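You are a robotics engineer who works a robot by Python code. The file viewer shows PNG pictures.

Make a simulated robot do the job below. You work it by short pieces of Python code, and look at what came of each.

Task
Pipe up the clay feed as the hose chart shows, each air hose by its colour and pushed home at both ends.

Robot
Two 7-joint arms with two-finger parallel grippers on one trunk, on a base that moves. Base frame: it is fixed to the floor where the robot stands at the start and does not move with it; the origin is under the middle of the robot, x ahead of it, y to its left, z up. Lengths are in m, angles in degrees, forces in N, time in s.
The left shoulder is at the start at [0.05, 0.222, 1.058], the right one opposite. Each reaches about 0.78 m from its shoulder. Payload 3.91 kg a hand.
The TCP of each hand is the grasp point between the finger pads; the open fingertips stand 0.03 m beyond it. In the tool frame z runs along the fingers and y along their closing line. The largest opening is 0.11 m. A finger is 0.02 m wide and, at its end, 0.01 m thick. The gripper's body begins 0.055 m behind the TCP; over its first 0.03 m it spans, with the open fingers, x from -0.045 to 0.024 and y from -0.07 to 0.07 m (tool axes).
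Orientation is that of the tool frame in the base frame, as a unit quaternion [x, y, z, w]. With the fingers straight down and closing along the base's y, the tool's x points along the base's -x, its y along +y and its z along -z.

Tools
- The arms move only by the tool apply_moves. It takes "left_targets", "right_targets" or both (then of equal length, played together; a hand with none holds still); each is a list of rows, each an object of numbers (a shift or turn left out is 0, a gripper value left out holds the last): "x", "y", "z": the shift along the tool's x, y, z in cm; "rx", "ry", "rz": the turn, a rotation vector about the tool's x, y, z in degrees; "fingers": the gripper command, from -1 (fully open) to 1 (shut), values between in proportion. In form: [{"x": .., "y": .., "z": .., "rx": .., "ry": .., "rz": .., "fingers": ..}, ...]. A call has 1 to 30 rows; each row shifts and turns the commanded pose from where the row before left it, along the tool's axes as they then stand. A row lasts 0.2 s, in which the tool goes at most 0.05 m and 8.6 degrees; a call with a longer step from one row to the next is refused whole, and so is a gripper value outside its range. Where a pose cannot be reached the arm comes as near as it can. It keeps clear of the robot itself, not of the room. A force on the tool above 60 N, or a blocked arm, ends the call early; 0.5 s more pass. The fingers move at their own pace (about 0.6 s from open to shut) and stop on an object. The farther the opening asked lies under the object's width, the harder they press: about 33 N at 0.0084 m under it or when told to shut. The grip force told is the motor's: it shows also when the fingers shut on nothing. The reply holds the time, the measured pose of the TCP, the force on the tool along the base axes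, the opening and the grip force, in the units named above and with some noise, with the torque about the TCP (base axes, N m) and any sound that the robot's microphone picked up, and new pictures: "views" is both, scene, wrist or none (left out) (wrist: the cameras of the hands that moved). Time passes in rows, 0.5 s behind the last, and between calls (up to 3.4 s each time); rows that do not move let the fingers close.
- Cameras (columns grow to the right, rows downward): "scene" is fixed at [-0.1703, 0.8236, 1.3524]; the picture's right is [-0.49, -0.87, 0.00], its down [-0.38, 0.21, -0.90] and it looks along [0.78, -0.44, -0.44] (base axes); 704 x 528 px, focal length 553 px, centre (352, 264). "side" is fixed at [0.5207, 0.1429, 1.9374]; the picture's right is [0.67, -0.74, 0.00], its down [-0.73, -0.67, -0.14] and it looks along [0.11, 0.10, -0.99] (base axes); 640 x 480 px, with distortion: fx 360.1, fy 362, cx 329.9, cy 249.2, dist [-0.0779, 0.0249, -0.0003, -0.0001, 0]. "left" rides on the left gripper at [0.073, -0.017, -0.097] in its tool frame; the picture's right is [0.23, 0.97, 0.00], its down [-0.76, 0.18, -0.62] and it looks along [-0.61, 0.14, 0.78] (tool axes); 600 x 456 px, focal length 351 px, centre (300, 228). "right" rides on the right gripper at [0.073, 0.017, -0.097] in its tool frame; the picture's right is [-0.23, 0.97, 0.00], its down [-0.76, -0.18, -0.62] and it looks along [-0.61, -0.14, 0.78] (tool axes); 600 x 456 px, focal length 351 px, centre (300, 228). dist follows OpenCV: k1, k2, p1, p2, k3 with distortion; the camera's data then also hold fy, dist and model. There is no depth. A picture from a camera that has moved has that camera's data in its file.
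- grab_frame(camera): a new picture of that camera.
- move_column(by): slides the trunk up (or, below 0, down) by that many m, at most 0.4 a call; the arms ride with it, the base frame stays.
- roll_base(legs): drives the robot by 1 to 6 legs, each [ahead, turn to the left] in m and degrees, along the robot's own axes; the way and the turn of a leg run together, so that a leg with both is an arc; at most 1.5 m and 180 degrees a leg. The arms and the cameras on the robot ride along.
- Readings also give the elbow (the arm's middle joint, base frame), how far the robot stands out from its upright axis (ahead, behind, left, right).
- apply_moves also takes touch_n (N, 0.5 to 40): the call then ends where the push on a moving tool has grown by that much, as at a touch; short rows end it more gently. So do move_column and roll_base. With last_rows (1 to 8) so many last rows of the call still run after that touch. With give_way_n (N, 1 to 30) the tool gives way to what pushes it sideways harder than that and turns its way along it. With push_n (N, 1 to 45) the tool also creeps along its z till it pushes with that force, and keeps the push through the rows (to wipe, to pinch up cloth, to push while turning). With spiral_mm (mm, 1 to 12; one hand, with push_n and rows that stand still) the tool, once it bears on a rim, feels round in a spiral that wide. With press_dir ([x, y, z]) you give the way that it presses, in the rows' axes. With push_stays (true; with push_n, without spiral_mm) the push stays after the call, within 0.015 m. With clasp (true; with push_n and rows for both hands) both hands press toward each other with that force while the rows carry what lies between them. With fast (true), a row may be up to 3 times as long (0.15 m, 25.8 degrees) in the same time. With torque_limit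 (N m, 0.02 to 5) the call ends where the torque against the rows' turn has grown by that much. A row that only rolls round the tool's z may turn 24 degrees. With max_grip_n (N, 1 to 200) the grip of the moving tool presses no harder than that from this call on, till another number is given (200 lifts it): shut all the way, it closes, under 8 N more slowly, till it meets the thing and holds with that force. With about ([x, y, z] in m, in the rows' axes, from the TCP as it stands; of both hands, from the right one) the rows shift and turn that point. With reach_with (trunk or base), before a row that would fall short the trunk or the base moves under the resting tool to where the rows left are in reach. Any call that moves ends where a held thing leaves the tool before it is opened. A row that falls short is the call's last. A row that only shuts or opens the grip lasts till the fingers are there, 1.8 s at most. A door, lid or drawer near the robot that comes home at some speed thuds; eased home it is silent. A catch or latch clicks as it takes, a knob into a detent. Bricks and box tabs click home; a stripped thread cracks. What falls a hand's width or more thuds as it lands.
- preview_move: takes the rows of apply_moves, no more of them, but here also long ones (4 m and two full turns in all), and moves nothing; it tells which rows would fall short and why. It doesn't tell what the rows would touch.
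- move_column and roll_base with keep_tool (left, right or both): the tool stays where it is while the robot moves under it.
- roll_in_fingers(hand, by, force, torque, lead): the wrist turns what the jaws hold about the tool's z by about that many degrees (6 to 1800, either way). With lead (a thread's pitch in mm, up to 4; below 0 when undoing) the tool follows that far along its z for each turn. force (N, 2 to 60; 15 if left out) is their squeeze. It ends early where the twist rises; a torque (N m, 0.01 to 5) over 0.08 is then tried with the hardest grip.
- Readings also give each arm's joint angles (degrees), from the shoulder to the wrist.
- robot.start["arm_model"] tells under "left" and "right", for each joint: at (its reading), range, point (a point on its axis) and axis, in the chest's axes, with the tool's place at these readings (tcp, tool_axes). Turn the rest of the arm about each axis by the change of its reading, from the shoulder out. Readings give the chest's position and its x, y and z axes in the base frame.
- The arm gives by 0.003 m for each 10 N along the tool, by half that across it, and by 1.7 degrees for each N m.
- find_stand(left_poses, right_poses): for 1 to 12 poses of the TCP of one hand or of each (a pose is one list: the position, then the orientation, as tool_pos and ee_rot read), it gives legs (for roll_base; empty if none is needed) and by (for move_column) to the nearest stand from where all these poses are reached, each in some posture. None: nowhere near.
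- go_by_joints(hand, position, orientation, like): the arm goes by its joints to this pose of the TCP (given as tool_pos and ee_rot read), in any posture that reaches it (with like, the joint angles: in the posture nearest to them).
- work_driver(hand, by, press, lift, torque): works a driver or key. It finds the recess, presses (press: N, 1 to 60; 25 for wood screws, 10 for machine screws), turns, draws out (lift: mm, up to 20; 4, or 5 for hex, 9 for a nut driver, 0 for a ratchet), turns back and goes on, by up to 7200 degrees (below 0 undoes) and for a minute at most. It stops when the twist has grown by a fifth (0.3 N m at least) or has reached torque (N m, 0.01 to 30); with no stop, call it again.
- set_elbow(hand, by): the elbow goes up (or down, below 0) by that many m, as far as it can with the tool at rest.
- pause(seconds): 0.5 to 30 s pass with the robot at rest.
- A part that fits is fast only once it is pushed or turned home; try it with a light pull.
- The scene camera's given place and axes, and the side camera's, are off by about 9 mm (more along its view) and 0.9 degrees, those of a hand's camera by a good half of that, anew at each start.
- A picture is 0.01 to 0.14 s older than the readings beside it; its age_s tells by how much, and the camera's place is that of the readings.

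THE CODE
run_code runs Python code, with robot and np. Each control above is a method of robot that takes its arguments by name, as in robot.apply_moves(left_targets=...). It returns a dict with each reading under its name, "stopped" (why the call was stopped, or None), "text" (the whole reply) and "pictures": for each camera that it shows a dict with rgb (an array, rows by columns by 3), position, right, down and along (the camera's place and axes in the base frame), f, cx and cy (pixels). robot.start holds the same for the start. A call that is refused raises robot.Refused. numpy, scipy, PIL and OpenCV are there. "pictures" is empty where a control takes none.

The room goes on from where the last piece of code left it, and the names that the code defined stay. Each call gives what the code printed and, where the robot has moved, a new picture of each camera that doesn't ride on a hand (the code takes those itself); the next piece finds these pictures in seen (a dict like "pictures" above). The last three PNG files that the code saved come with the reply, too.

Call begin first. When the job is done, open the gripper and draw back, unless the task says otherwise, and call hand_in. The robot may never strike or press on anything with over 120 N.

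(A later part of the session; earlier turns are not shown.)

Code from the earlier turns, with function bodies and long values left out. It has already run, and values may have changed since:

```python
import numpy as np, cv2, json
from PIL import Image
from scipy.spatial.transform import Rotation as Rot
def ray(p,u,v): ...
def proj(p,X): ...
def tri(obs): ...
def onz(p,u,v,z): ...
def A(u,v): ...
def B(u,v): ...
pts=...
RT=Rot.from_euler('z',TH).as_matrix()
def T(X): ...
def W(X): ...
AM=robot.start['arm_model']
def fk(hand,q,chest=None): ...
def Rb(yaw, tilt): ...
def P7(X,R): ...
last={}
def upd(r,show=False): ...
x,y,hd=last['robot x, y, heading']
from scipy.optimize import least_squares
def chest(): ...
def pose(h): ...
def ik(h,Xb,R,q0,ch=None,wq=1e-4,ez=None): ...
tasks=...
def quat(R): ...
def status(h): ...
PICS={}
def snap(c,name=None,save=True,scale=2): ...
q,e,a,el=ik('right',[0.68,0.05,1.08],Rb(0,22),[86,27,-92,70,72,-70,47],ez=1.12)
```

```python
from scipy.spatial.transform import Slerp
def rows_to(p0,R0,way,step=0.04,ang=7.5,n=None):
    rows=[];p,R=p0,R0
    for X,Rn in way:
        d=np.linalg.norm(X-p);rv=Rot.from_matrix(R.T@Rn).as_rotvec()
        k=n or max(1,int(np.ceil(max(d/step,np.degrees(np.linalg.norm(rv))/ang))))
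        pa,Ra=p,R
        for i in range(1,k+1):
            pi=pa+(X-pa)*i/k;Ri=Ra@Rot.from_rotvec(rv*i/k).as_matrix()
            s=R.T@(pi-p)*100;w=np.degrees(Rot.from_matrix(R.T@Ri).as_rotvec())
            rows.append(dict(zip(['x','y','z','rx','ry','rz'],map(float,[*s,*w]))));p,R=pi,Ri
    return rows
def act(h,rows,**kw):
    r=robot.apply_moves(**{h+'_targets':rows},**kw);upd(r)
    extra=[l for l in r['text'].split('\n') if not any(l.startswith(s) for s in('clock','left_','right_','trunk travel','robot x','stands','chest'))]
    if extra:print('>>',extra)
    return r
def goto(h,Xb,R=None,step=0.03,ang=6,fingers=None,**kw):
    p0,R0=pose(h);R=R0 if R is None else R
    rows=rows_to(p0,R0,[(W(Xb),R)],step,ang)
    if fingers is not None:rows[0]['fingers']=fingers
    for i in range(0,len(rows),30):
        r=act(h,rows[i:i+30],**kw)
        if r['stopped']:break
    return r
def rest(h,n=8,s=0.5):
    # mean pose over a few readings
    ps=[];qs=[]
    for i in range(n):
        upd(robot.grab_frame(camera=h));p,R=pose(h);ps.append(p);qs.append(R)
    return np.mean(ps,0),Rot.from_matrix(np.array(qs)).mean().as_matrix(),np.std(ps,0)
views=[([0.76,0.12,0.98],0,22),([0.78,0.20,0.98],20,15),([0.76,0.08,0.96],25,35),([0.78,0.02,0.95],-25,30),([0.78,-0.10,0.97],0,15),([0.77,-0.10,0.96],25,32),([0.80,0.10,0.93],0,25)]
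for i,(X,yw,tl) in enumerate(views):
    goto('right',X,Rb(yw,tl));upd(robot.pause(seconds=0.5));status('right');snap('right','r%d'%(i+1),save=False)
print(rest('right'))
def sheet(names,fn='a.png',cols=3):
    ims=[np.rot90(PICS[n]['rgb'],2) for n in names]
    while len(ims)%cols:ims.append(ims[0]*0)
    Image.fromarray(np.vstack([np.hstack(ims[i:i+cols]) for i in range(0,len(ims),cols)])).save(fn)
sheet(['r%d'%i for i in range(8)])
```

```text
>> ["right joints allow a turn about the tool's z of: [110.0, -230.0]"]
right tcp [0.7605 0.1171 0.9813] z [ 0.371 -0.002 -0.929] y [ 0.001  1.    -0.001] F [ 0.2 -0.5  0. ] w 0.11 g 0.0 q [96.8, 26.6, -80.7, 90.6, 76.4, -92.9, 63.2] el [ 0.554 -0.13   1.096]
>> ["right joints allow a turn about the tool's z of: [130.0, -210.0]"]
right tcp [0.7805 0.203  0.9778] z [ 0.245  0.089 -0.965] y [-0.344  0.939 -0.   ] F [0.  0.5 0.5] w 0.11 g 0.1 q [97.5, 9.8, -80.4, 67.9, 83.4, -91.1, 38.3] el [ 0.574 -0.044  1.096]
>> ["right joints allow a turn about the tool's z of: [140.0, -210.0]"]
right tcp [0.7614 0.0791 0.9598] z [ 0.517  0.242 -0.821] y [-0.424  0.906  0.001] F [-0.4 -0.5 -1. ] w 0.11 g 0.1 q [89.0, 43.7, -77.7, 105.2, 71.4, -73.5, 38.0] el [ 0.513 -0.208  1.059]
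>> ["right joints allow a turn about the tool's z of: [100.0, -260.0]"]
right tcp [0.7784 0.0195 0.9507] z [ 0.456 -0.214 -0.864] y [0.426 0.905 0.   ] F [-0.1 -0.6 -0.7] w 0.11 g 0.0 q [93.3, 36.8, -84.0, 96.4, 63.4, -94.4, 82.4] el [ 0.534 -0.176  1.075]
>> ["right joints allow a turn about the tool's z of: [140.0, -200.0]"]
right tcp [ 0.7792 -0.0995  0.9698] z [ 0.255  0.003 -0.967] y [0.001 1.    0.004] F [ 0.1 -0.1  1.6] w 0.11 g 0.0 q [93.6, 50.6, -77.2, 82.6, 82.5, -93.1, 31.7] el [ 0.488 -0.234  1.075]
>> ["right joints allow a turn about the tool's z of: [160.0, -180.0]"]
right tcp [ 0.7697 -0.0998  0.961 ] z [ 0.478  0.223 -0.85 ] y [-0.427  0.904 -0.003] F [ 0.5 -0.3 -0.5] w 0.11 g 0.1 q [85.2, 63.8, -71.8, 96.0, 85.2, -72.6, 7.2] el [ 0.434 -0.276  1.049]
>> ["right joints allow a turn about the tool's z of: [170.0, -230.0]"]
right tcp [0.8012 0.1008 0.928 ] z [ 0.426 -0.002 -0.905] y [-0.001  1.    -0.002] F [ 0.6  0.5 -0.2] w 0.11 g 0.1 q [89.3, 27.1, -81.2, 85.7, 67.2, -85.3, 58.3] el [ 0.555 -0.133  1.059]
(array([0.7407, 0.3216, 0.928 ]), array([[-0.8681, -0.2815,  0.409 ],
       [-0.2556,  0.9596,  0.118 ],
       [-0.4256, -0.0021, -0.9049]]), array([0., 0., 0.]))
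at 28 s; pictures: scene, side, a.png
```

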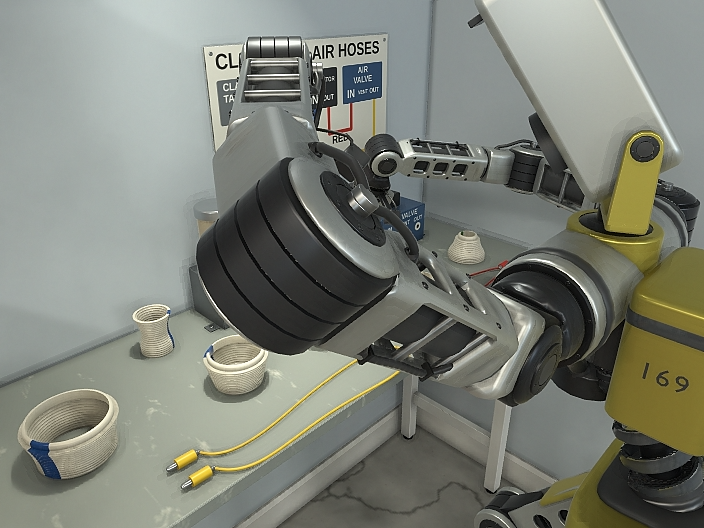

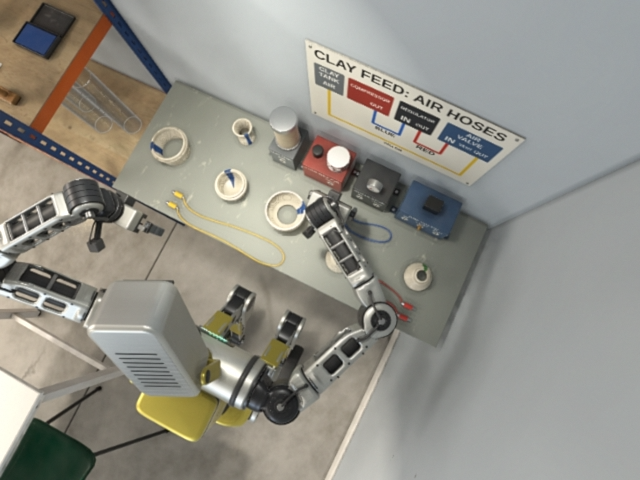

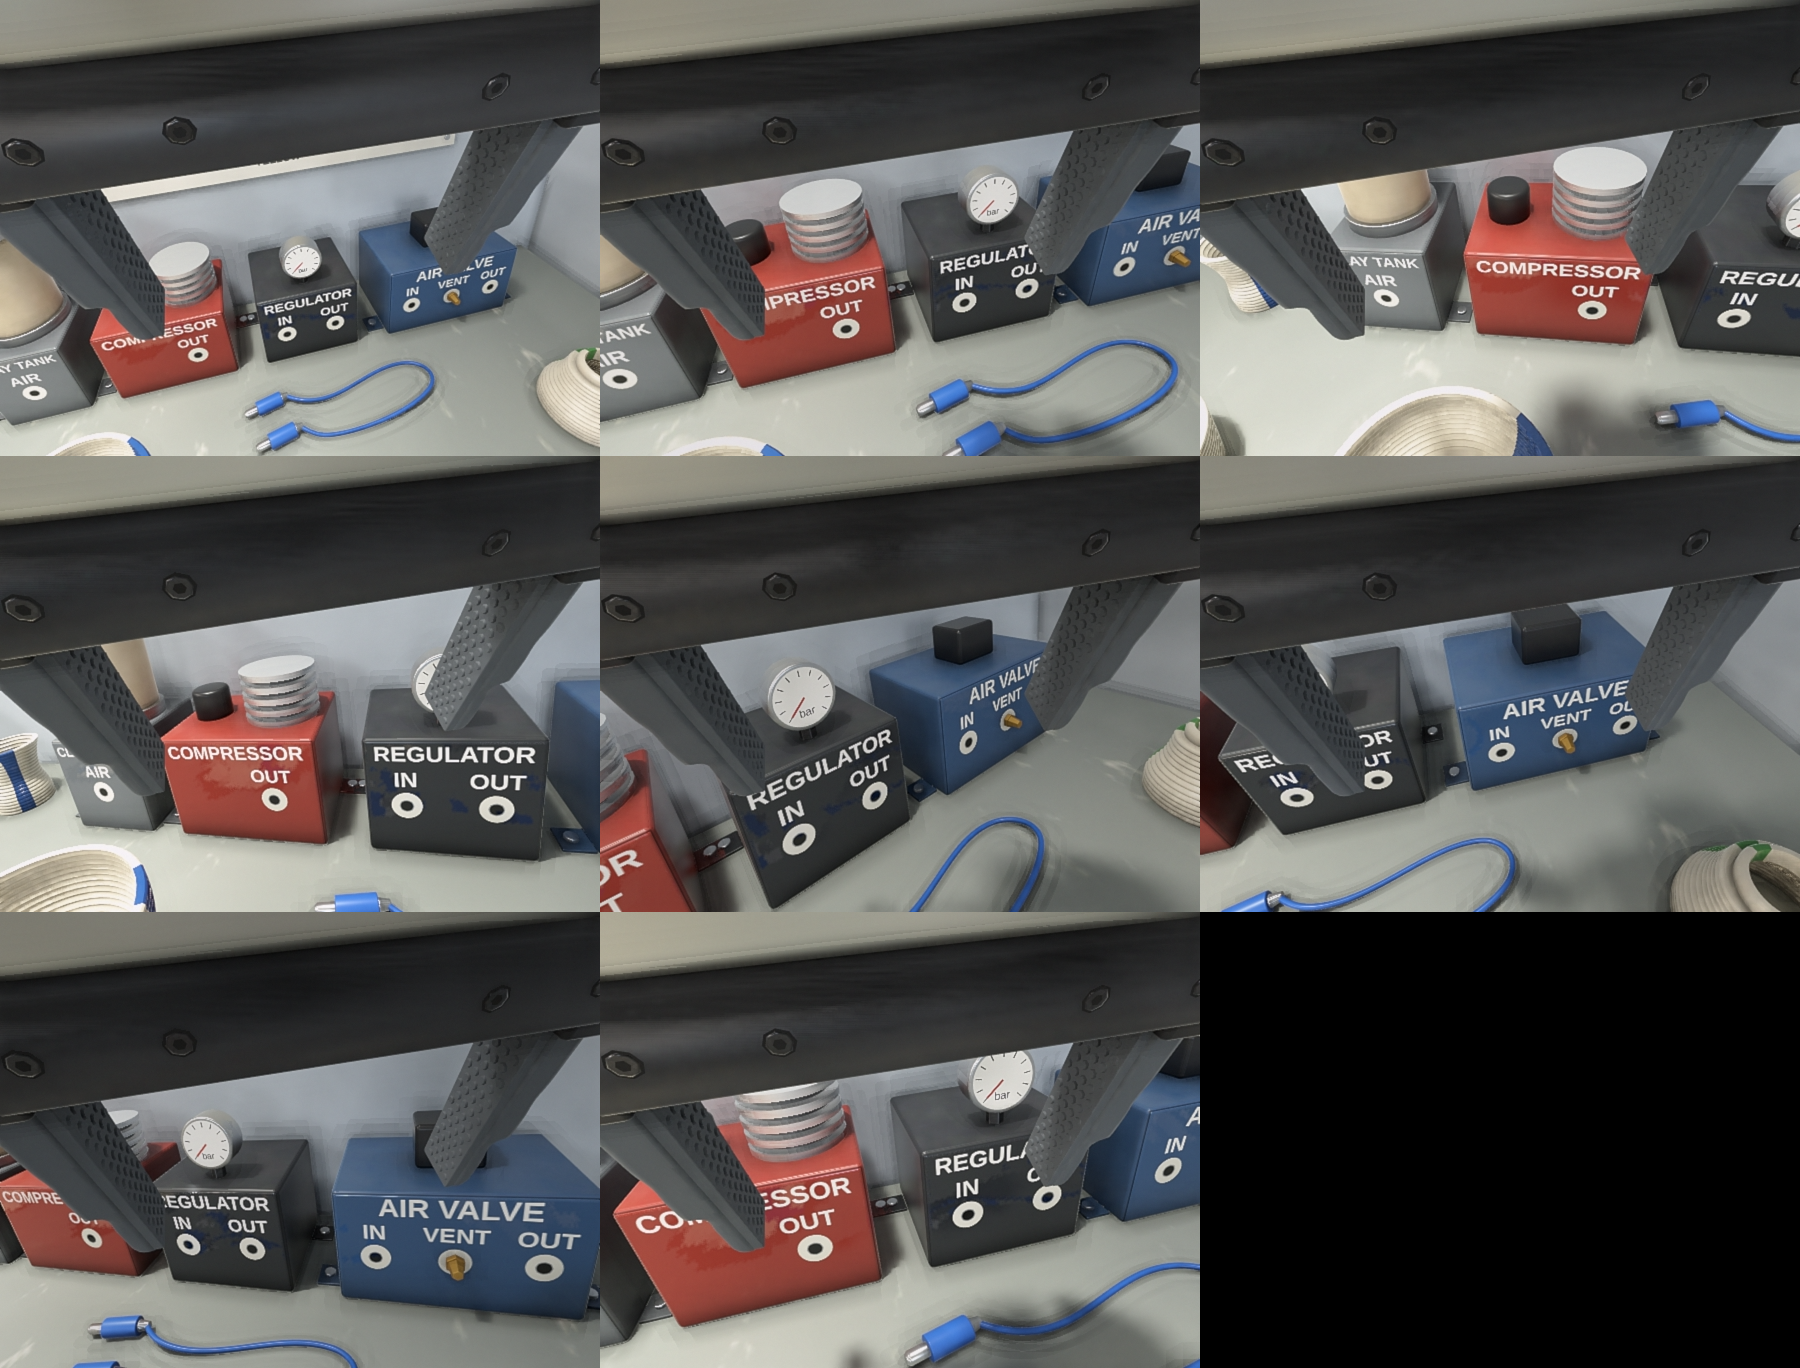

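```python
from scipy import ndimage as ndi
def ring(p,uv,rad=26):
    g=p['rgb'].astype(float).min(2);u0,v0=int(round(uv[0])),int(round(uv[1]))
    if not(12<u0<588 and 12<v0<444):return None
    x0,y0=max(0,u0-rad),max(0,v0-rad);sub=g[y0:v0+rad+1,x0:u0+rad+1]
    k=4;big=cv2.resize(sub,None,fx=k,fy=k,interpolation=cv2.INTER_CUBIC)
    hi=np.percentile(sub,97);lo=np.percentile(sub,45);m=(big>(hi+lo)/2).astype(np.uint8)
    cs,hier=cv2.findContours(m,cv2.RETR_CCOMP,cv2.CHAIN_APPROX_NONE);best=None
    if hier is None:return None
    for c,hh in zip(cs,hier[0]):
        if hh[3]!=-1 or hh[2]==-1 or len(c)<60:continue
        (cx,cy),(a,b),an=cv2.fitEllipse(c);q=c[:,0]-[cx,cy];t=np.radians(an)
        rr=np.hypot((q[:,0]*np.cos(t)+q[:,1]*np.sin(t))/(a/2),(-q[:,0]*np.sin(t)+q[:,1]*np.cos(t))/(b/2))
        if rr.std()>0.03:continue
        c2=np.array([x0+(cx+0.5)/k-0.5,y0+(cy+0.5)/k-0.5]);d=np.linalg.norm(c2-uv)
        if max(a,b)/k>11 and (best is None or d<best[0]):best=(d,c2,max(a,b)/k)
    return best
PN=['tank','comp','rin','rout','vin','vout']
PORT={k:tri(pts[k])[0] for k in PN}
def cam(p,c):
    # c: mount correction in camera axes (shift m, rotvec)
    Rc=np.array([p['right'],p['down'],p['along']]).T;U,_,Vt=np.linalg.svd(Rc);Rc=U@Vt
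    R2=Rc@Rot.from_rotvec(c[3:6]).as_matrix();q=dict(p)
    q.update(position=p['position']+Rc@c[:3],right=R2[:,0],down=R2[:,1],along=R2[:,2]);return q
CAL={'right':np.zeros(6),'left':np.zeros(6)}
def collect(names,h):
    O=[]
    for n in names:
        p=PICS[n]
        for k in PN:
            uv=proj(cam(p,CAL[h]),PORT[k]);b=ring(p,uv)
            if b and b[0]<18:O.append((n,k,b[1],b[2]))
    return O
OR=collect(['r%d'%i for i in range(8)],'right');print(len(OR))
def ba(O,h):
    names=sorted({o[0] for o in O})
    def f(x):
        e=[]
        for n,k,uv,_ in O:
            j=24+6*names.index(n)
            e+=list((proj(cam(cam(PICS[n],x[:6]),x[j:j+6]),x[6+3*PN.index(k):9+3*PN.index(k)])-uv)/0.2)
        e+=list(x[:3]/0.004)+list(x[3:6]/0.008)
        z=x[24:].reshape(-1,6);e+=list((z[:,:3]/0.0003).ravel())+list((z[:,3:]/0.0012).ravel())
        e+=list((x[6:24]-np.concatenate([PORT[k] for k in PN]))/0.05)
        return np.array(e)
    s=least_squares(f,np.concatenate([CAL[h]]+[PORT[k] for k in PN]+[np.zeros(6*len(names))]),x_scale=0.001)
    sd=np.sqrt(np.diag(np.linalg.inv(s.jac.T@s.jac)))
    print('rms px',np.sqrt(np.mean(s.fun[:2*len(O)]**2))*0.2,'cal',s.x[:6],'sd',sd[:6]);print(s.x[24:].reshape(-1,6)*1000)
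    for i,k in enumerate(PN):print(k,T(s.x[6+3*i:9+3*i]),sd[6+3*i:9+3*i])
    return s.x
x=ba(OR,'right');CAL['right']=x[:6];PORT={k:x[6+3*i:9+3*i] for i,k in enumerate(PN)}
print([round(d*((PORT[k]-PICS[n]['position'])@PICS[n]['along'])/351,4) for n,k,uv,d in OR])
p=PICS['r7'];pp,R=p['tool'];print(R.T@(p['position']-pp),R.T@p['right'],R.T@p['down'],R.T@p['along'])
```

```text
31
rms px 0.0527405109780167 cal [ 0.003   0.0038  0.0034  0.0065  0.008  -0.0026] sd [0.0008 0.0015 0.0008 0.0023 0.002  0.0017]
[[-0.0763 -0.1608 -0.2158  1.4974  0.0998 -1.0611]
 [-0.1509  0.2444  0.2398 -1.4856 -0.5964 -0.4507]
 [ 0.1202 -0.0427 -0.096   0.2949  0.3016  0.1933]
 [ 0.0948  0.0144  0.0729 -0.2734  0.3361  0.4729]
 [ 0.1745 -0.0398 -0.1856  0.2798  0.5123  0.1762]
 [-0.0514  0.1056  0.065  -0.5236 -0.4222  0.3727]
 [ 0.1422 -0.13   -0.0713  0.6328  0.6794  0.3985]
 [-0.2364  0.0301  0.2101 -0.2762 -0.7308 -0.1615]]
tank [0.8792 0.3284 0.8268] [0.0011 0.0011 0.002 ]
comp [0.881  0.1542 0.8267] [0.0008 0.0007 0.0015]
rin [0.8823 0.0494 0.8267] [0.0007 0.0008 0.0015]
rout [ 0.8829 -0.0106  0.8267] [0.0006 0.0008 0.0015]
vin [ 0.8834 -0.1101  0.8273] [0.0007 0.0008 0.0017]
vout [ 0.8843 -0.2196  0.8276] [0.0024 0.0013 0.003 ]
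[np.float64(0.0259), np.float64(0.0231), np.float64(0.0224), np.float64(0.0222), np.float64(0.0227), np.float64(0.0232), np.float64(0.0266), np.float64(0.0228), np.float64(0.0225), np.float64(0.0226), np.float64(0.0239), np.float64(0.0228), np.float64(0.0231), np.float64(0.0251), np.float64(0.0224), np.float64(0.0224), np.float64(0.0237), np.float64(0.025), np.float64(0.0245), np.float64(0.0231), np.float64(0.0223), np.float64(0.0252), np.float64(0.0227), np.float64(0.0225), np.float64(0.023), np.float64(0.0224), np.float64(0.0226), np.float64(0.0224), np.float64(0.0233), np.float64(0.0226), np.float64(0.0242)]
[ 0.072   0.0164 -0.0976] [-0.2265  0.974  -0.0011] [-0.7621 -0.1779 -0.6226] [-0.6065 -0.1402  0.7826]
at 28 s; pictures: none, as the robot has not moved
```

```python
TH=np.radians(16.8);RT=Rot.from_euler('z',TH).as_matrix()
for k in PN:print(k,T(PORT[k]))
for i in range(5):
    upd(robot.pause(seconds=0.5));p=snap('right',save=False)
    print(T(p['tool'][0]),T(p['position']),p['along'],T(fk('right',last['right_joint angles'],chest())[0]),ring(p,proj(cam(p,CAL['right']),PORT['comp']))[1])
def crop(p,c,r=40,k=8,fn=None,marks=(),grid=10):
    # unrotated crop with pixel grid labels
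    if isinstance(p,str):p=PICS[p]
    x0,y0=int(c[0])-r,int(c[1])-r
    im=np.array(Image.fromarray(p['rgb']).crop((x0,y0,x0+2*r,y0+2*r)).resize((2*r*k,2*r*k),Image.BICUBIC))
    for t in range(2*r):
        if (x0+t)%grid==0:
            X=int((t+.5)*k);cv2.line(im,(X,0),(X,8),(255,255,0),1);cv2.putText(im,str(x0+t),(X-14,22),0,0.42,(255,0,255),1)
        if (y0+t)%grid==0:
            Y=int((t+.5)*k);cv2.line(im,(0,Y),(8,Y),(255,255,0),1);cv2.putText(im,str(y0+t),(10,Y+4),0,0.42,(255,0,255),1)
    for m in marks:
        m=np.array(m,float)
        if m.ndim==1:cv2.drawMarker(im,tuple(int(a) for a in((m-[x0,y0]+.5)*k)),(0,255,0),0,10,1)
        else:cv2.polylines(im,[((m-[x0,y0]+.5)*k).astype(np.int32)],False,(0,255,0),1,cv2.LINE_AA)
    if fn:Image.fromarray(im).save(fn)
    return im
def tile(ims,fn='a.png',cols=2):
    ims=list(ims)
    while len(ims)%cols:ims.append(ims[0]*0)
    Image.fromarray(np.vstack([np.hstack(ims[i:i+cols]) for i in range(0,len(ims),cols)])).save(fn)
def C(n,h=None):
    return cam(PICS[n],CAL[h or('right' if n[0]=='r' else 'left')])
b1=W([0.825,0.078,0.79])
tile([crop(n,proj(C(n),b1),50,6) for n in['r7','r1','r2','r6']])
```

```text
tank [0.882  0.3207 0.8268]
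comp [0.8824 0.1465 0.8267]
rin [0.8827 0.0417 0.8267]
rout [ 0.8828 -0.0183  0.8267]
vin [ 0.8824 -0.1178  0.8273]
vout [ 0.8823 -0.2273  0.8276]
[0.802  0.0937 0.9279] [0.6955 0.111  0.9856] [ 0.8859  0.113  -0.4499] [0.8031 0.0929 0.9283] [384.4219 119.618 ]
[0.802  0.0937 0.9279] [0.6956 0.111  0.9856] [ 0.8859  0.1128 -0.4499] [0.8031 0.0929 0.9283] [384.5627 119.5256]
[0.802  0.0937 0.9279] [0.6956 0.111  0.9856] [ 0.886   0.1129 -0.4498] [0.8031 0.0929 0.9283] [384.4948 119.4752]
[0.802  0.0937 0.9279] [0.6956 0.111  0.9856] [ 0.886   0.113  -0.4498] [0.8031 0.0929 0.9283] [384.4131 119.5202]
[0.802  0.0937 0.9279] [0.6956 0.111  0.9856] [ 0.8859  0.113  -0.4498] [0.8031 0.0929 0.9283] [384.3964 119.5372]
at 30 s; pictures: scene, side, a.png
```

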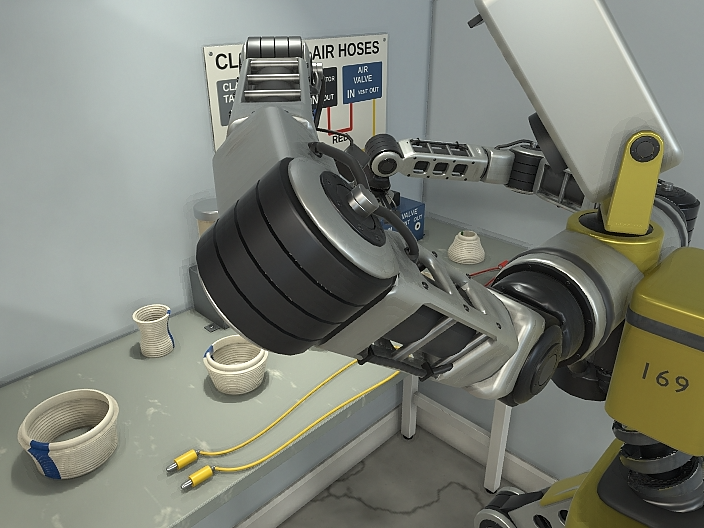

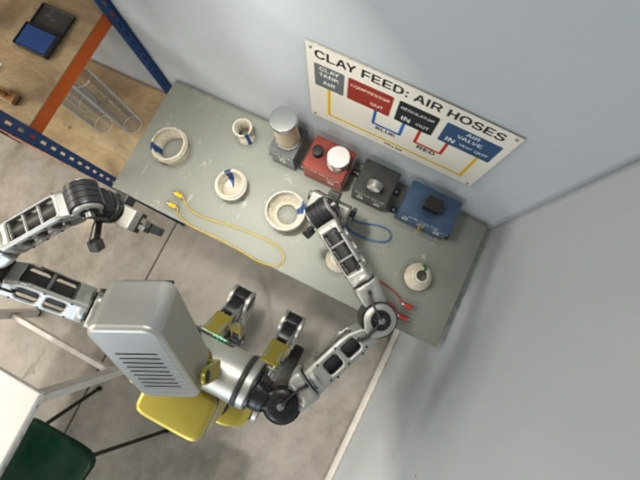

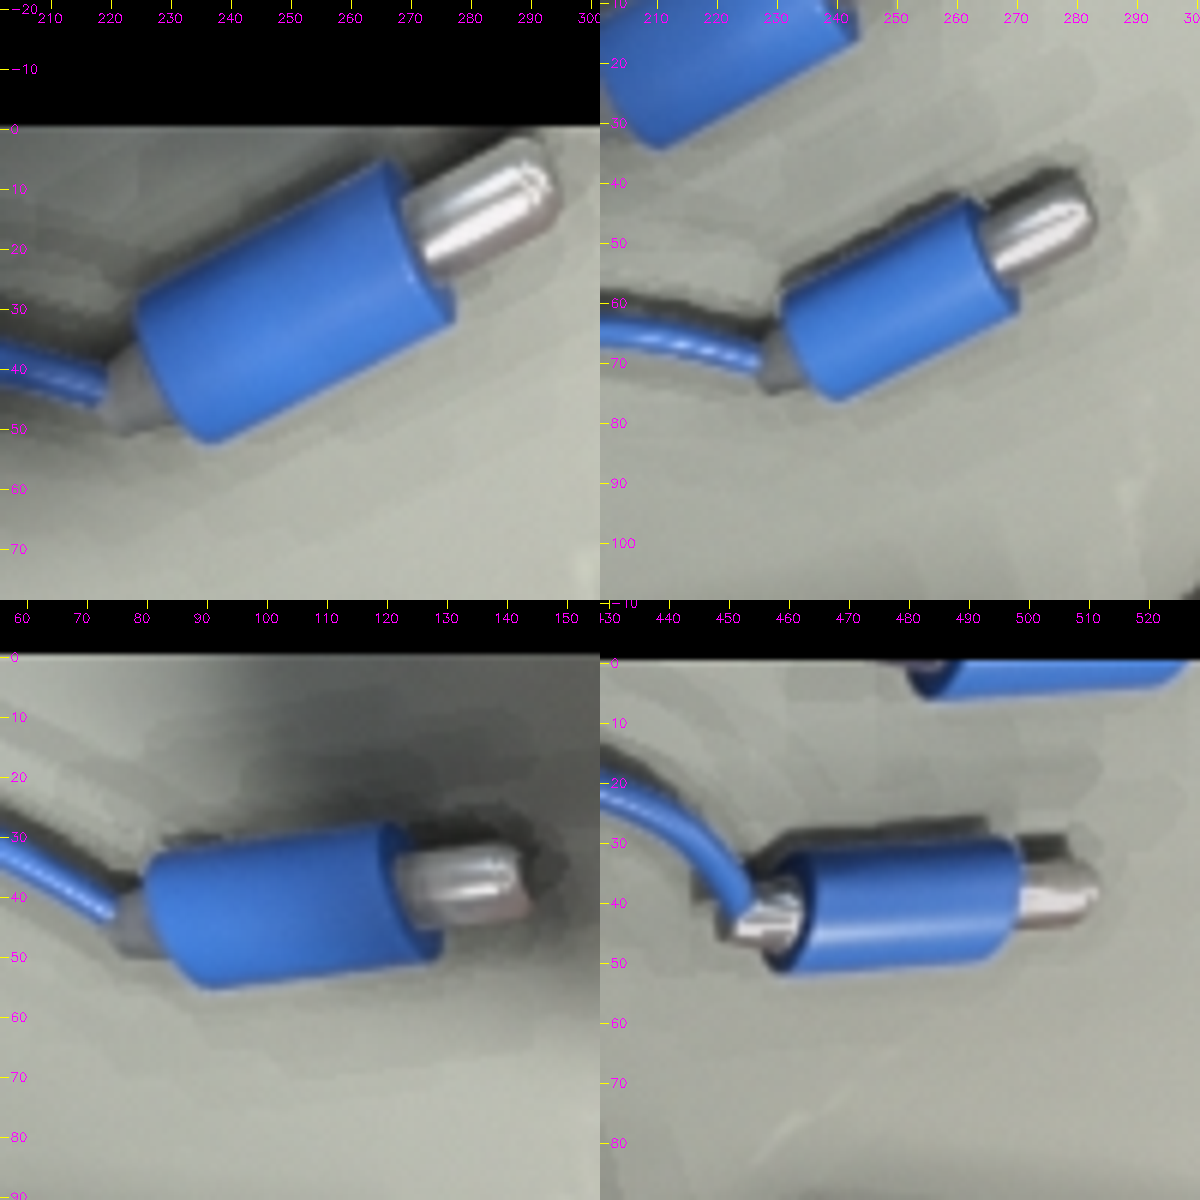

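```python
for n in ['r%d'%i for i in range(8)]:
    p=PICS[n];pp,R=p['tool'];print(R.T@(p['position']-pp),R.T@p['along'])
def colscore(rgb,col):
    r,g,b=[rgb[...,i].astype(float) for i in range(3)]
    if col=='blue':return (b-r)/(b+r+20)
    if col=='red':return (r-g)/(r+g+20)
    return (np.minimum(r,g)-b)/(np.minimum(r,g)+b+20)
def barrel_pts(p,uv,col,rad=70,op=7,thr=0.2):
    x0,y0=max(0,int(uv[0])-rad),max(0,int(uv[1])-rad);sub=p['rgb'][y0:int(uv[1])+rad,x0:int(uv[0])+rad];k=4
    if sub.size==0:return None
    s=cv2.resize(colscore(sub,col),None,fx=k,fy=k,interpolation=cv2.INTER_CUBIC);m=(s>thr).astype(np.uint8)
    m=cv2.morphologyEx(m,cv2.MORPH_CLOSE,np.ones((9,9),np.uint8))
    mo=cv2.morphologyEx(m,cv2.MORPH_OPEN,cv2.getStructuringElement(cv2.MORPH_ELLIPSE,(op*k*2+1,)*2))
    L,n=ndi.label(mo)
    if n==0:return None
    cs=np.array(ndi.center_of_mass(mo,L,range(1,n+1)))[:,::-1]/k+[x0,y0];i=np.argmin(np.linalg.norm(cs-uv,axis=1))
    mm=cv2.dilate((L==i+1).astype(np.uint8),cv2.getStructuringElement(cv2.MORPH_ELLIPSE,(op*k+1,)*2))&m
    c=max(cv2.findContours(mm,cv2.RETR_EXTERNAL,cv2.CHAIN_APPROX_NONE)[0],key=len)[::4,0]
    q=(c+0.5)/k-0.5+[x0,y0];ok=(q[:,0]>1)&(q[:,0]<598)&(q[:,1]>1)&(q[:,1]<454)
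    return q[ok]
def projs(p,X):
    d=X-p['position'];z=d@p['along'];return np.c_[p['cx']+p['f']*(d@p['right'])/z,p['cy']+p['f']*(d@p['down'])/z]
def circle(c,a,r,n=48):
    e1=np.cross(a,[0.01,0.02,1]);e1/=np.linalg.norm(e1);e2=np.cross(a,e1);t=np.linspace(0,2*np.pi,n+1)
    return c+r*(np.outer(np.cos(t),e1)+np.outer(np.sin(t),e2))
from scipy.spatial import ConvexHull
def sil(p,c,a,r,L):
    q=projs(p,np.vstack([circle(c-a*L/2,a,r),circle(c+a*L/2,a,r)]));return q,ConvexHull(q)
def sd_hull(H,q):return (q@H.equations[:,:2].T+H.equations[:,2]).max(1)
def axis(yaw,pit=0):return W([np.cos(np.radians(yaw))*np.cos(np.radians(pit)),np.sin(np.radians(yaw))*np.cos(np.radians(pit)),np.sin(np.radians(pit))])
def fit_plug(names,col,x0,free,op=6,fn=None):
    # x: u,v,z,yaw,pitch,r,L (bench frame)
    x0=np.array(x0,float);obs=[]
    for n in names:
        q=barrel_pts(C(n),proj(C(n),W(x0[:3])),col,op=op)
        if q is not None:obs.append((n,C(n),q))
    sc=np.array([.001,.001,.001,1,1,.001,.001])
    def full(y):x=x0.copy();x[free]=y*sc[free];return x
    def f(y):
        x=full(y);return np.concatenate([sd_hull(sil(p,W(x[:3]),axis(x[3],x[4]),x[5],x[6])[1],q) for n,p,q in obs])
    s=least_squares(f,x0[free]/sc[free],loss='soft_l1',f_scale=2);s=least_squares(f,s.x,loss='cauchy',f_scale=0.6);x=full(s.x)
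    print('plug',x,'med',np.median(abs(s.fun)).round(2),len(obs))
    if fn:
        ims=[]
        for n,p,q in obs:
            qq,H=sil(p,W(x[:3]),axis(x[3],x[4]),x[5],x[6]);ims.append(crop(p,qq.mean(0),50,4,marks=[qq[list(H.vertices)+[H.vertices[0]]]]))
        tile(ims,fn,3)
    return x
B1=fit_plug(['r0','r1','r2','r6','r7'],'blue',[0.825,0.078,0.79,100,0,0.008,0.028],[0,1,2,3,4,5,6],op=5,fn='a.png')
B2=fit_plug(['r0','r1'],'blue',[0.787,0.07,B1[2],100,0,B1[5],B1[6]],[0,1,3],op=5,fn='b.png')
for n,uv in[('r7',(294,9)),('r1',(282.5,44)),('r7',(219,44)),('r1',(227,70))]:print(T(onz(C(n),*uv,B1[2])),(onz(C(n),*uv,B1[2])-W(B1[:3]))@axis(B1[3]))
```

```text
[ 0.0702  0.0162 -0.097 ] [-0.6047 -0.142   0.7838]
[ 0.0745  0.017  -0.0956] [-0.6075 -0.1424  0.7815]
[ 0.072   0.0155 -0.0966] [-0.605  -0.1413  0.7835]
[ 0.0733  0.0168 -0.0981] [-0.6081 -0.141   0.7813]
[ 0.073   0.0167 -0.0962] [-0.6074 -0.1397  0.782 ]
[ 0.072   0.0175 -0.0965] [-0.6086 -0.1423  0.7807]
[ 0.0715  0.0152 -0.0968] [-0.6064 -0.1421  0.7824]
[ 0.072   0.0164 -0.0976] [-0.6065 -0.1402  0.7826]
plug [  0.8256   0.0762   0.7897 103.3251   0.6155   0.0073   0.0261] med 0.37 5
plug [  0.7873   0.0681   0.7897 102.3839   0.       0.0073   0.0261] med 0.48 2
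[0.8202 0.1041 0.7897] 0.028386692500855397
[0.8186 0.1045 0.7897] 0.029206271321942777
[0.8286 0.0559 0.7897] -0.02043293833294406
[0.8278 0.0563 0.7897] -0.019816304296534606
at 30 s; pictures: a.png, b.png
```

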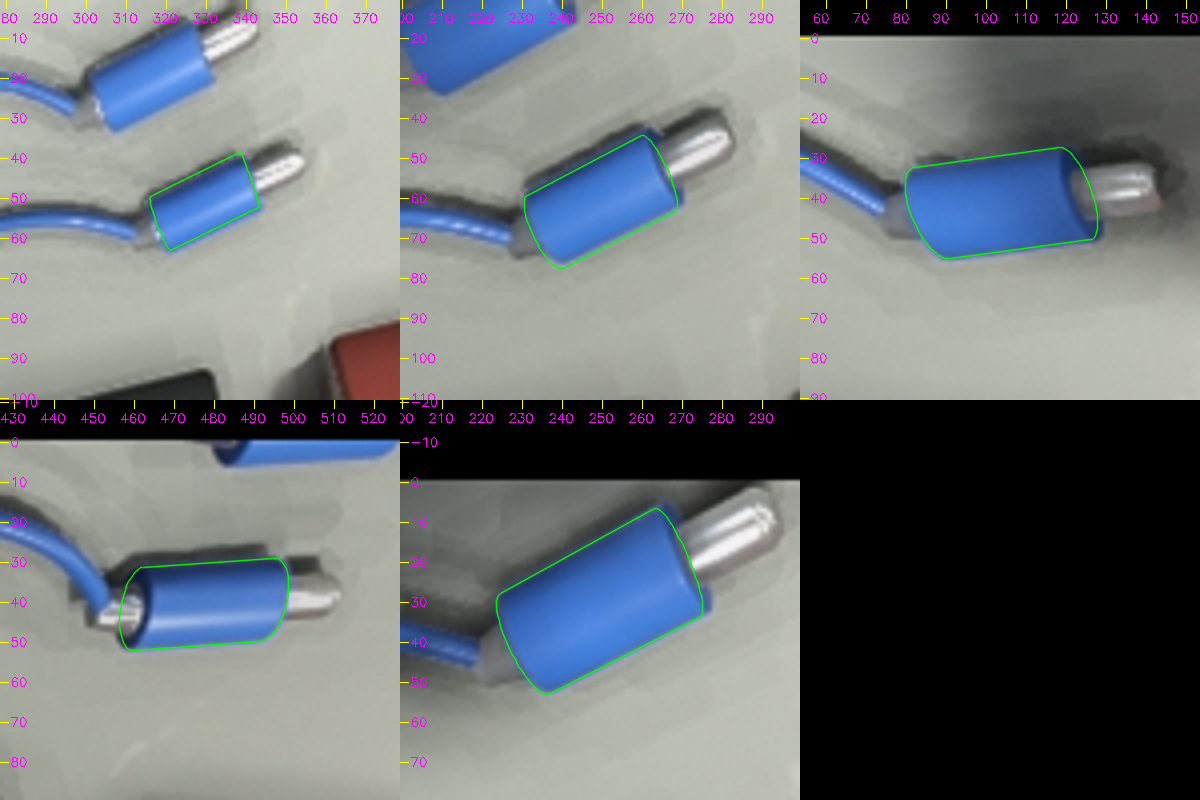

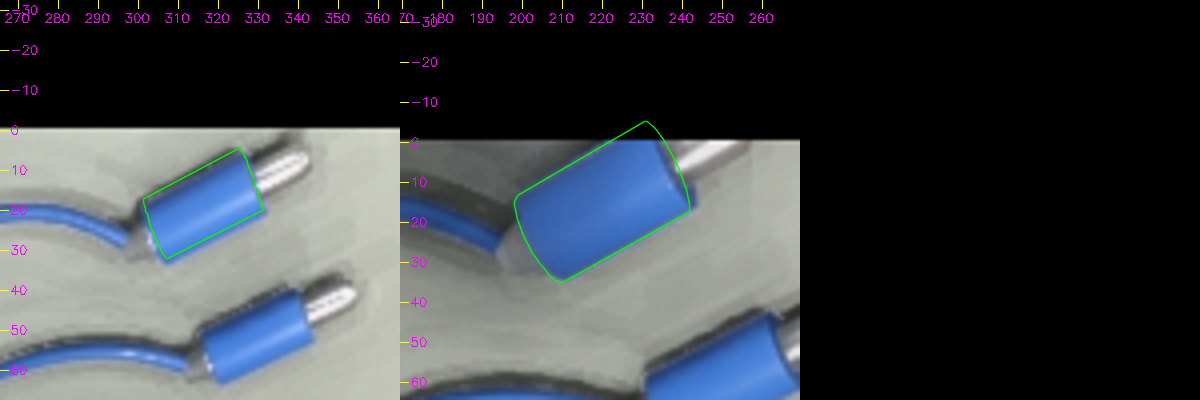

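```python
def _mount(s):
    al=np.array([-0.6072,-0.1415*s,0.7818]);al/=np.linalg.norm(al);ri=np.array([-0.2272*s,0.9739,0]);ri-=al*(al@ri);ri/=np.linalg.norm(ri)
    return np.array([0.073,0.017*s,-0.097]),np.array([ri,np.cross(al,ri),al]).T
MOUNT={'right':_mount(1),'left':_mount(-1)}
def toolof(p,h):
    Rc=np.array([p['right'],p['down'],p['along']]).T;U,_,Vt=np.linalg.svd(Rc);R=U@Vt@MOUNT[h][1].T
    return p['position']-R@MOUNT[h][0],R
def pose(h):
    return toolof(robot.grab_frame(camera=h)['pictures'][h],h)
def snap(c,name=None,save=True,scale=2):
    r=robot.grab_frame(camera=c);upd(r);p=r['pictures'][c]
    if c in('left','right'):p['tool']=toolof(p,c)
    if name:PICS[name]=p
    if save:
        im=Image.fromarray(p['rgb'])
        if c in('left','right'):im=im.rotate(180)
        im.resize((im.width*scale,im.height*scale),Image.LANCZOS).save((name or c)+'.png')
    return p
def fw(w):return float(1-2*w/0.11)
def setw(h,w,**kw):return act(h,[{'fingers':fw(w)}],**kw)
def tcp_for(Xb,R,off):return np.array(Xb)-RT.T@R@np.array(off)
def fine(h,Xb,R,n=2,tol=0.0004,**kw):
    for i in range(n):
        p,R0=pose(h)
        if np.linalg.norm(T(p)-Xb)<tol and np.linalg.norm(Rot.from_matrix(R0.T@R).as_rotvec())<0.004:break
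        r=goto(h,Xb,R,**kw)
        if r['stopped']:return r
GOFF=np.array([0.002,0,0.026])*[-1,1,1]   # barrel centre in the tool frame
setw('right',0.03)
R=Rb(B2[3],15);G=tcp_for(B2[:3],R,GOFF);print(G)
goto('right',[0.77,0.06,0.95],Rb(30,18));goto('right',G+[0,0,0.13],R);status('right')
snap('right','r10',save=False)
fine('right',G+[0,0,0.06],R);status('right');p=snap('right','r11')
B2=fit_plug(['r1','r10','r11'],'blue',B2,[0,1,2,3,5,6],op=6,fn='b.png')
def fingers_outline(p,h,w):
    t,R=p['tool'];o=[]
    for s in(1,-1):
        o.append(projs(cam(p,CAL[h]),np.array([[0.01,s*w/2,-0.01],[0.01,s*w/2,0.03],[-0.01,s*w/2,0.03],[-0.01,s*w/2,-0.01]])@R.T+t))
    return o
crop(p,(300,200),100,5,'a.png',marks=fingers_outline(p,'right',last['right_gripper_width']))
```

```text
>> ["right joints allow a turn about the tool's z of: [170.0, -230.0]"]
[0.7891 0.0596 0.8143]
>> ["right joints allow a turn about the tool's z of: [150.0, -190.0]"]
>> ["right joints allow a turn about the tool's z of: [240.0, -100.0]"]
right tcp [0.7887 0.0603 0.9436] z [-0.056  0.253 -0.966] y [-0.976 -0.219 -0.001] F [-0.7  0.   1.1] w 0.0301 g 0.0 q [88.1, 25.8, -72.4, 62.4, 94.4, -97.8, -64.8] el [ 0.559 -0.133  1.058]
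>> ["right joints allow a turn about the tool's z of: [240.0, -100.0]"]
>> ["right joints allow a turn about the tool's z of: [240.0, -100.0]"]
right tcp [0.7893 0.0588 0.876 ] z [-0.056  0.257 -0.965] y [-0.978 -0.21   0.   ] F [0.2 0.6 0. ] w 0.0301 g 0.1 q [80.8, 26.9, -73.0, 63.9, 91.0, -91.6, -66.0] el [ 0.555 -0.138  1.025]
plug [  0.7871   0.0681   0.7906 103.0647   0.       0.0071   0.025 ] med 0.38 3
at 38 s; pictures: scene, side, r11.png, b.png, a.png
```

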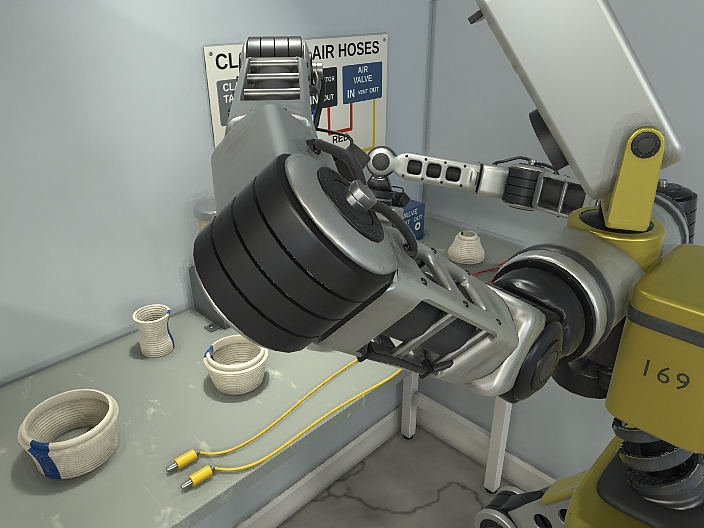

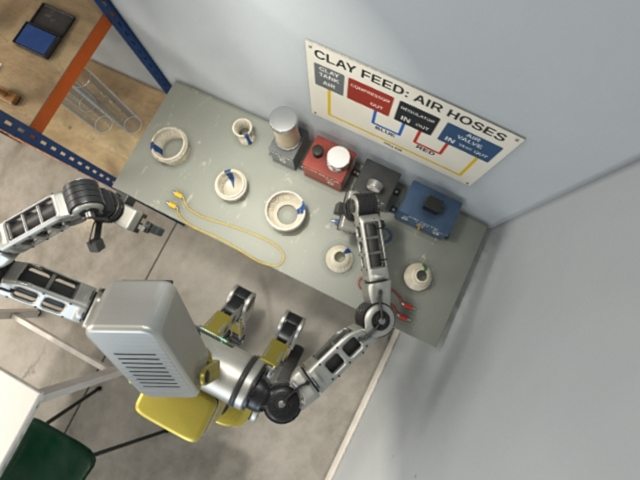

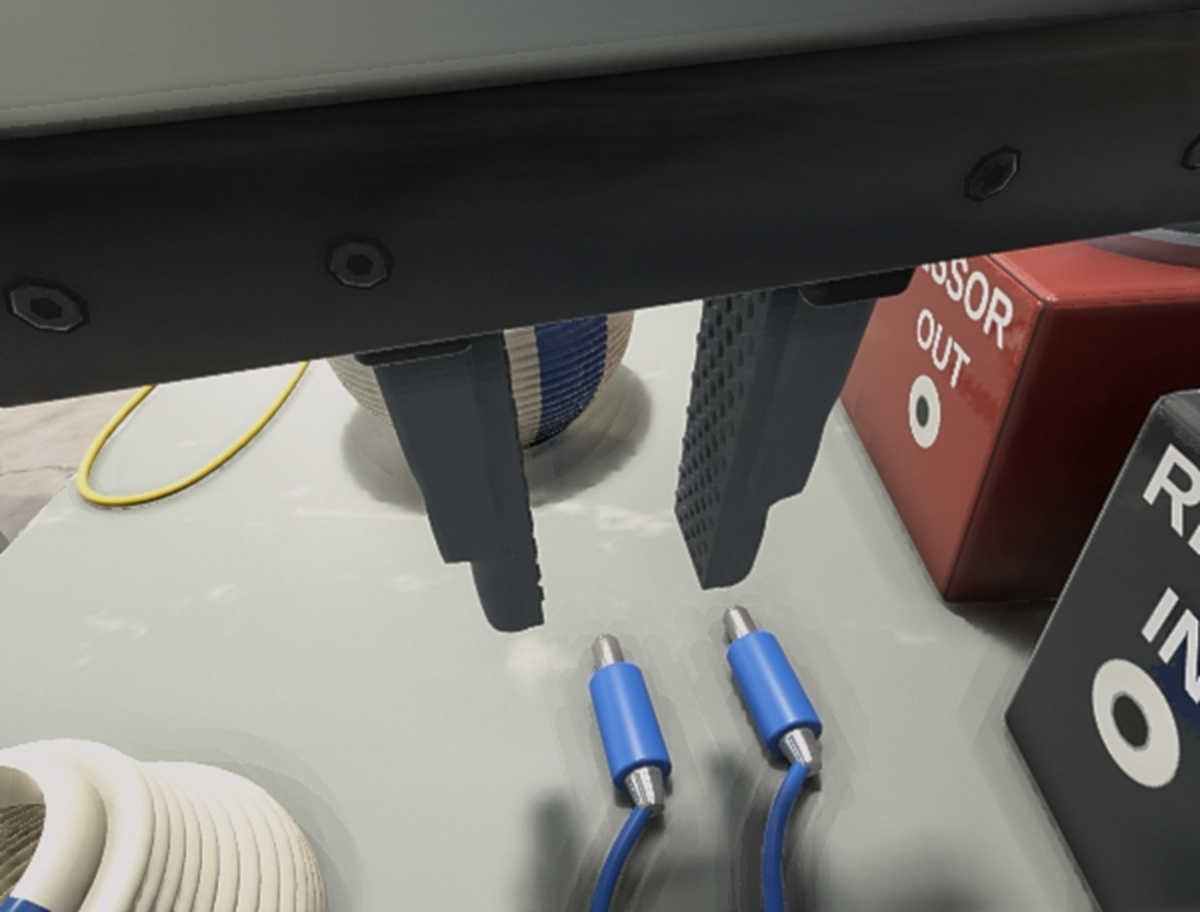

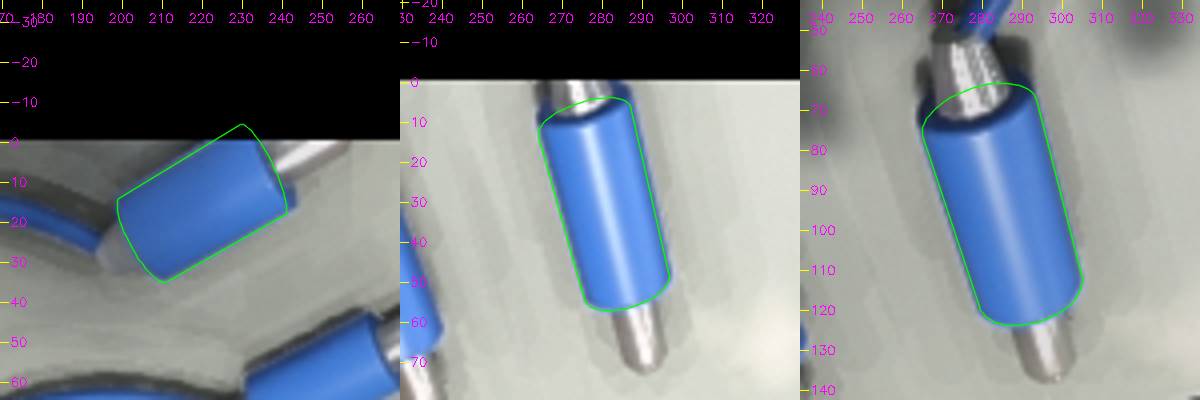

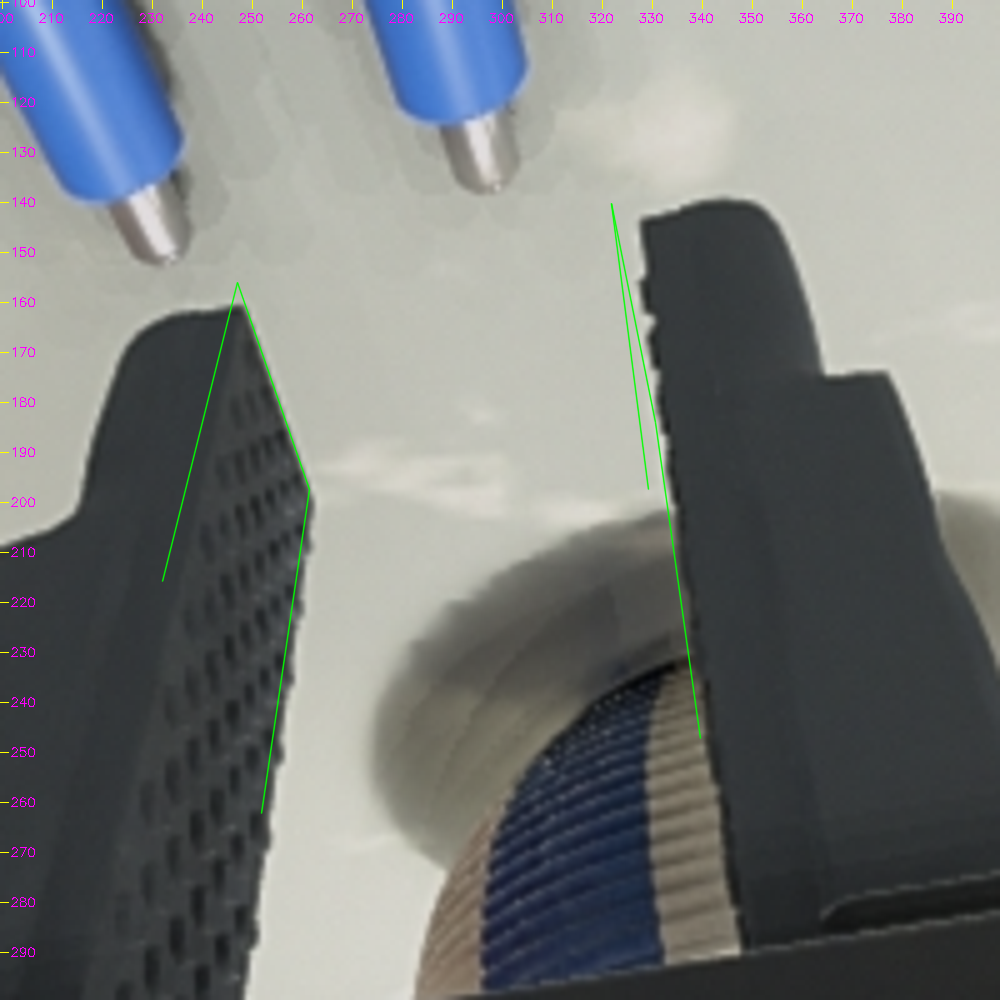

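```python
FING={'right':[((0.01,-0.015,0.03),(248.3,160.8)),((-0.01,-0.015,0.03),(262.5,199.5)),((0.01,0.015,0.03),(327.5,143.3))],'left':[]}
def ba(O,h,verbose=True):
    names=sorted({o[0] for o in O});Rm=MOUNT[h][1]
    pm=dict(position=MOUNT[h][0],right=Rm[:,0],down=Rm[:,1],along=Rm[:,2],f=351,cx=299.5+0.5,cy=228)
    def f(x):
        e=[]
        for n,k,uv,_ in O:
            j=25+6*names.index(n)
            e+=list((proj(cam(cam(PICS[n],x[:6]),x[j:j+6]),x[6+3*PN.index(k):9+3*PN.index(k)])-uv)/0.25)
        for X,uv in FING[h]:e+=list((proj(cam(pm,x[:6]),np.array(X)+[0,np.sign(X[1])*x[24],0])-uv)/1.5)
        e+=list(x[:3]/0.004)+list(x[3:6]/0.008)+[x[24]/0.001]
        z=x[25:].reshape(-1,6);e+=list((z[:,:3]/0.0003).ravel())+list((z[:,3:]/0.0012).ravel())
        e+=list((x[6:24]-np.concatenate([PORT[k] for k in PN]))/0.02)
        return np.array(e)
    s=least_squares(f,np.concatenate([CAL[h]]+[PORT[k] for k in PN]+[np.zeros(1+6*len(names))]),x_scale=0.001)
    sd=np.sqrt(np.diag(np.linalg.inv(s.jac.T@s.jac)))
    print('rms px',np.sqrt(np.mean(s.fun[:2*len(O)]**2))*0.25,'cal',s.x[:6],'sd',sd[:6],'gap',s.x[24],'fing',s.fun[2*len(O):2*len(O)+2*len(FING[h])]*1.5)
    for i,k in enumerate(PN):print(k,T(s.x[6+3*i:9+3*i]),sd[6+3*i:9+3*i])
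    return s.x
OR=collect(['r%d'%i for i in [0,1,2,3,4,5,6,7,10,11]],'right');print([(o[0],o[1]) for o in OR[31:]])
x=ba(OR,'right');CAL['right']=x[:6];PORT={k:x[6+3*i:9+3*i] for i,k in enumerate(PN)}
B1=fit_plug(['r0','r1','r2','r6','r7','r10','r11'],'blue',B1,[0,1,2,3,5,6],op=5)
B2=fit_plug(['r0','r1','r10','r11'],'blue',B2,[0,1,2,3,5,6],op=6)
R=Rb(B2[3],15);G=tcp_for(B2[:3],R,GOFF);print(G)
r=goto('right',G+[0,0,0.02],R,step=0.01,touch_n=5);status('right')
if not r['stopped']:
    fine('right',G+[0,0,0.015],R,touch_n=5);status('right')
p=snap('right','r12')
```

```text
[('r7', 'rin'), ('r7', 'vin'), ('r10', 'comp'), ('r11', 'comp')]
rms px 0.06554206681155877 cal [ 0.0018  0.0021  0.0042  0.0044  0.0091 -0.0015] sd [0.0004 0.0005 0.0005 0.0021 0.0018 0.0014] gap 0.0006512841957679984 fing [-0.492  -1.3006 -0.1664  1.2878 -1.2235 -0.4249]
tank [0.8825 0.3202 0.8255] [0.0008 0.001  0.0011]
comp [0.8827 0.1458 0.8254] [0.0004 0.0004 0.0006]
rin [0.8829 0.041  0.8253] [0.0004 0.0004 0.0006]
rout [ 0.8831 -0.019   0.8252] [0.0004 0.0004 0.0006]
vin [ 0.8831 -0.1189  0.8253] [0.0006 0.0004 0.0007]
vout [ 0.8837 -0.2292  0.8248] [0.0013 0.0005 0.0011]
plug [  0.8253   0.0757   0.7893 103.156    0.6155   0.0072   0.0257] med 0.56 7
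plug [  0.7879   0.0676   0.79   103.2006   0.       0.0071   0.025 ] med 0.53 4
[0.7899 0.0592 0.8146]
>> ["right joints allow a turn about the tool's z of: [240.0, -100.0]"]
right tcp [0.7885 0.0594 0.8347] z [-0.062  0.257 -0.965] y [-0.974 -0.228  0.002] F [-0.7 -0.5  0.4] w 0.0301 g 0.1 q [76.7, 26.5, -73.7, 62.9, 89.0, -88.0, -68.7] el [ 0.553 -0.137  1.003]
>> ["right joints allow a turn about the tool's z of: [240.0, -100.0]"]
>> ["right joints allow a turn about the tool's z of: [240.0, -100.0]"]
right tcp [0.7887 0.0594 0.8285] z [-0.055  0.249 -0.967] y [-0.974 -0.228 -0.003] F [-0.4  0.7  0.3] w 0.0301 g 0.2 q [77.2, 26.5, -75.6, 62.9, 89.6, -86.7, -68.6] el [ 0.551 -0.135  1.008]
at 41 s; pictures: scene, side, r12.png
```

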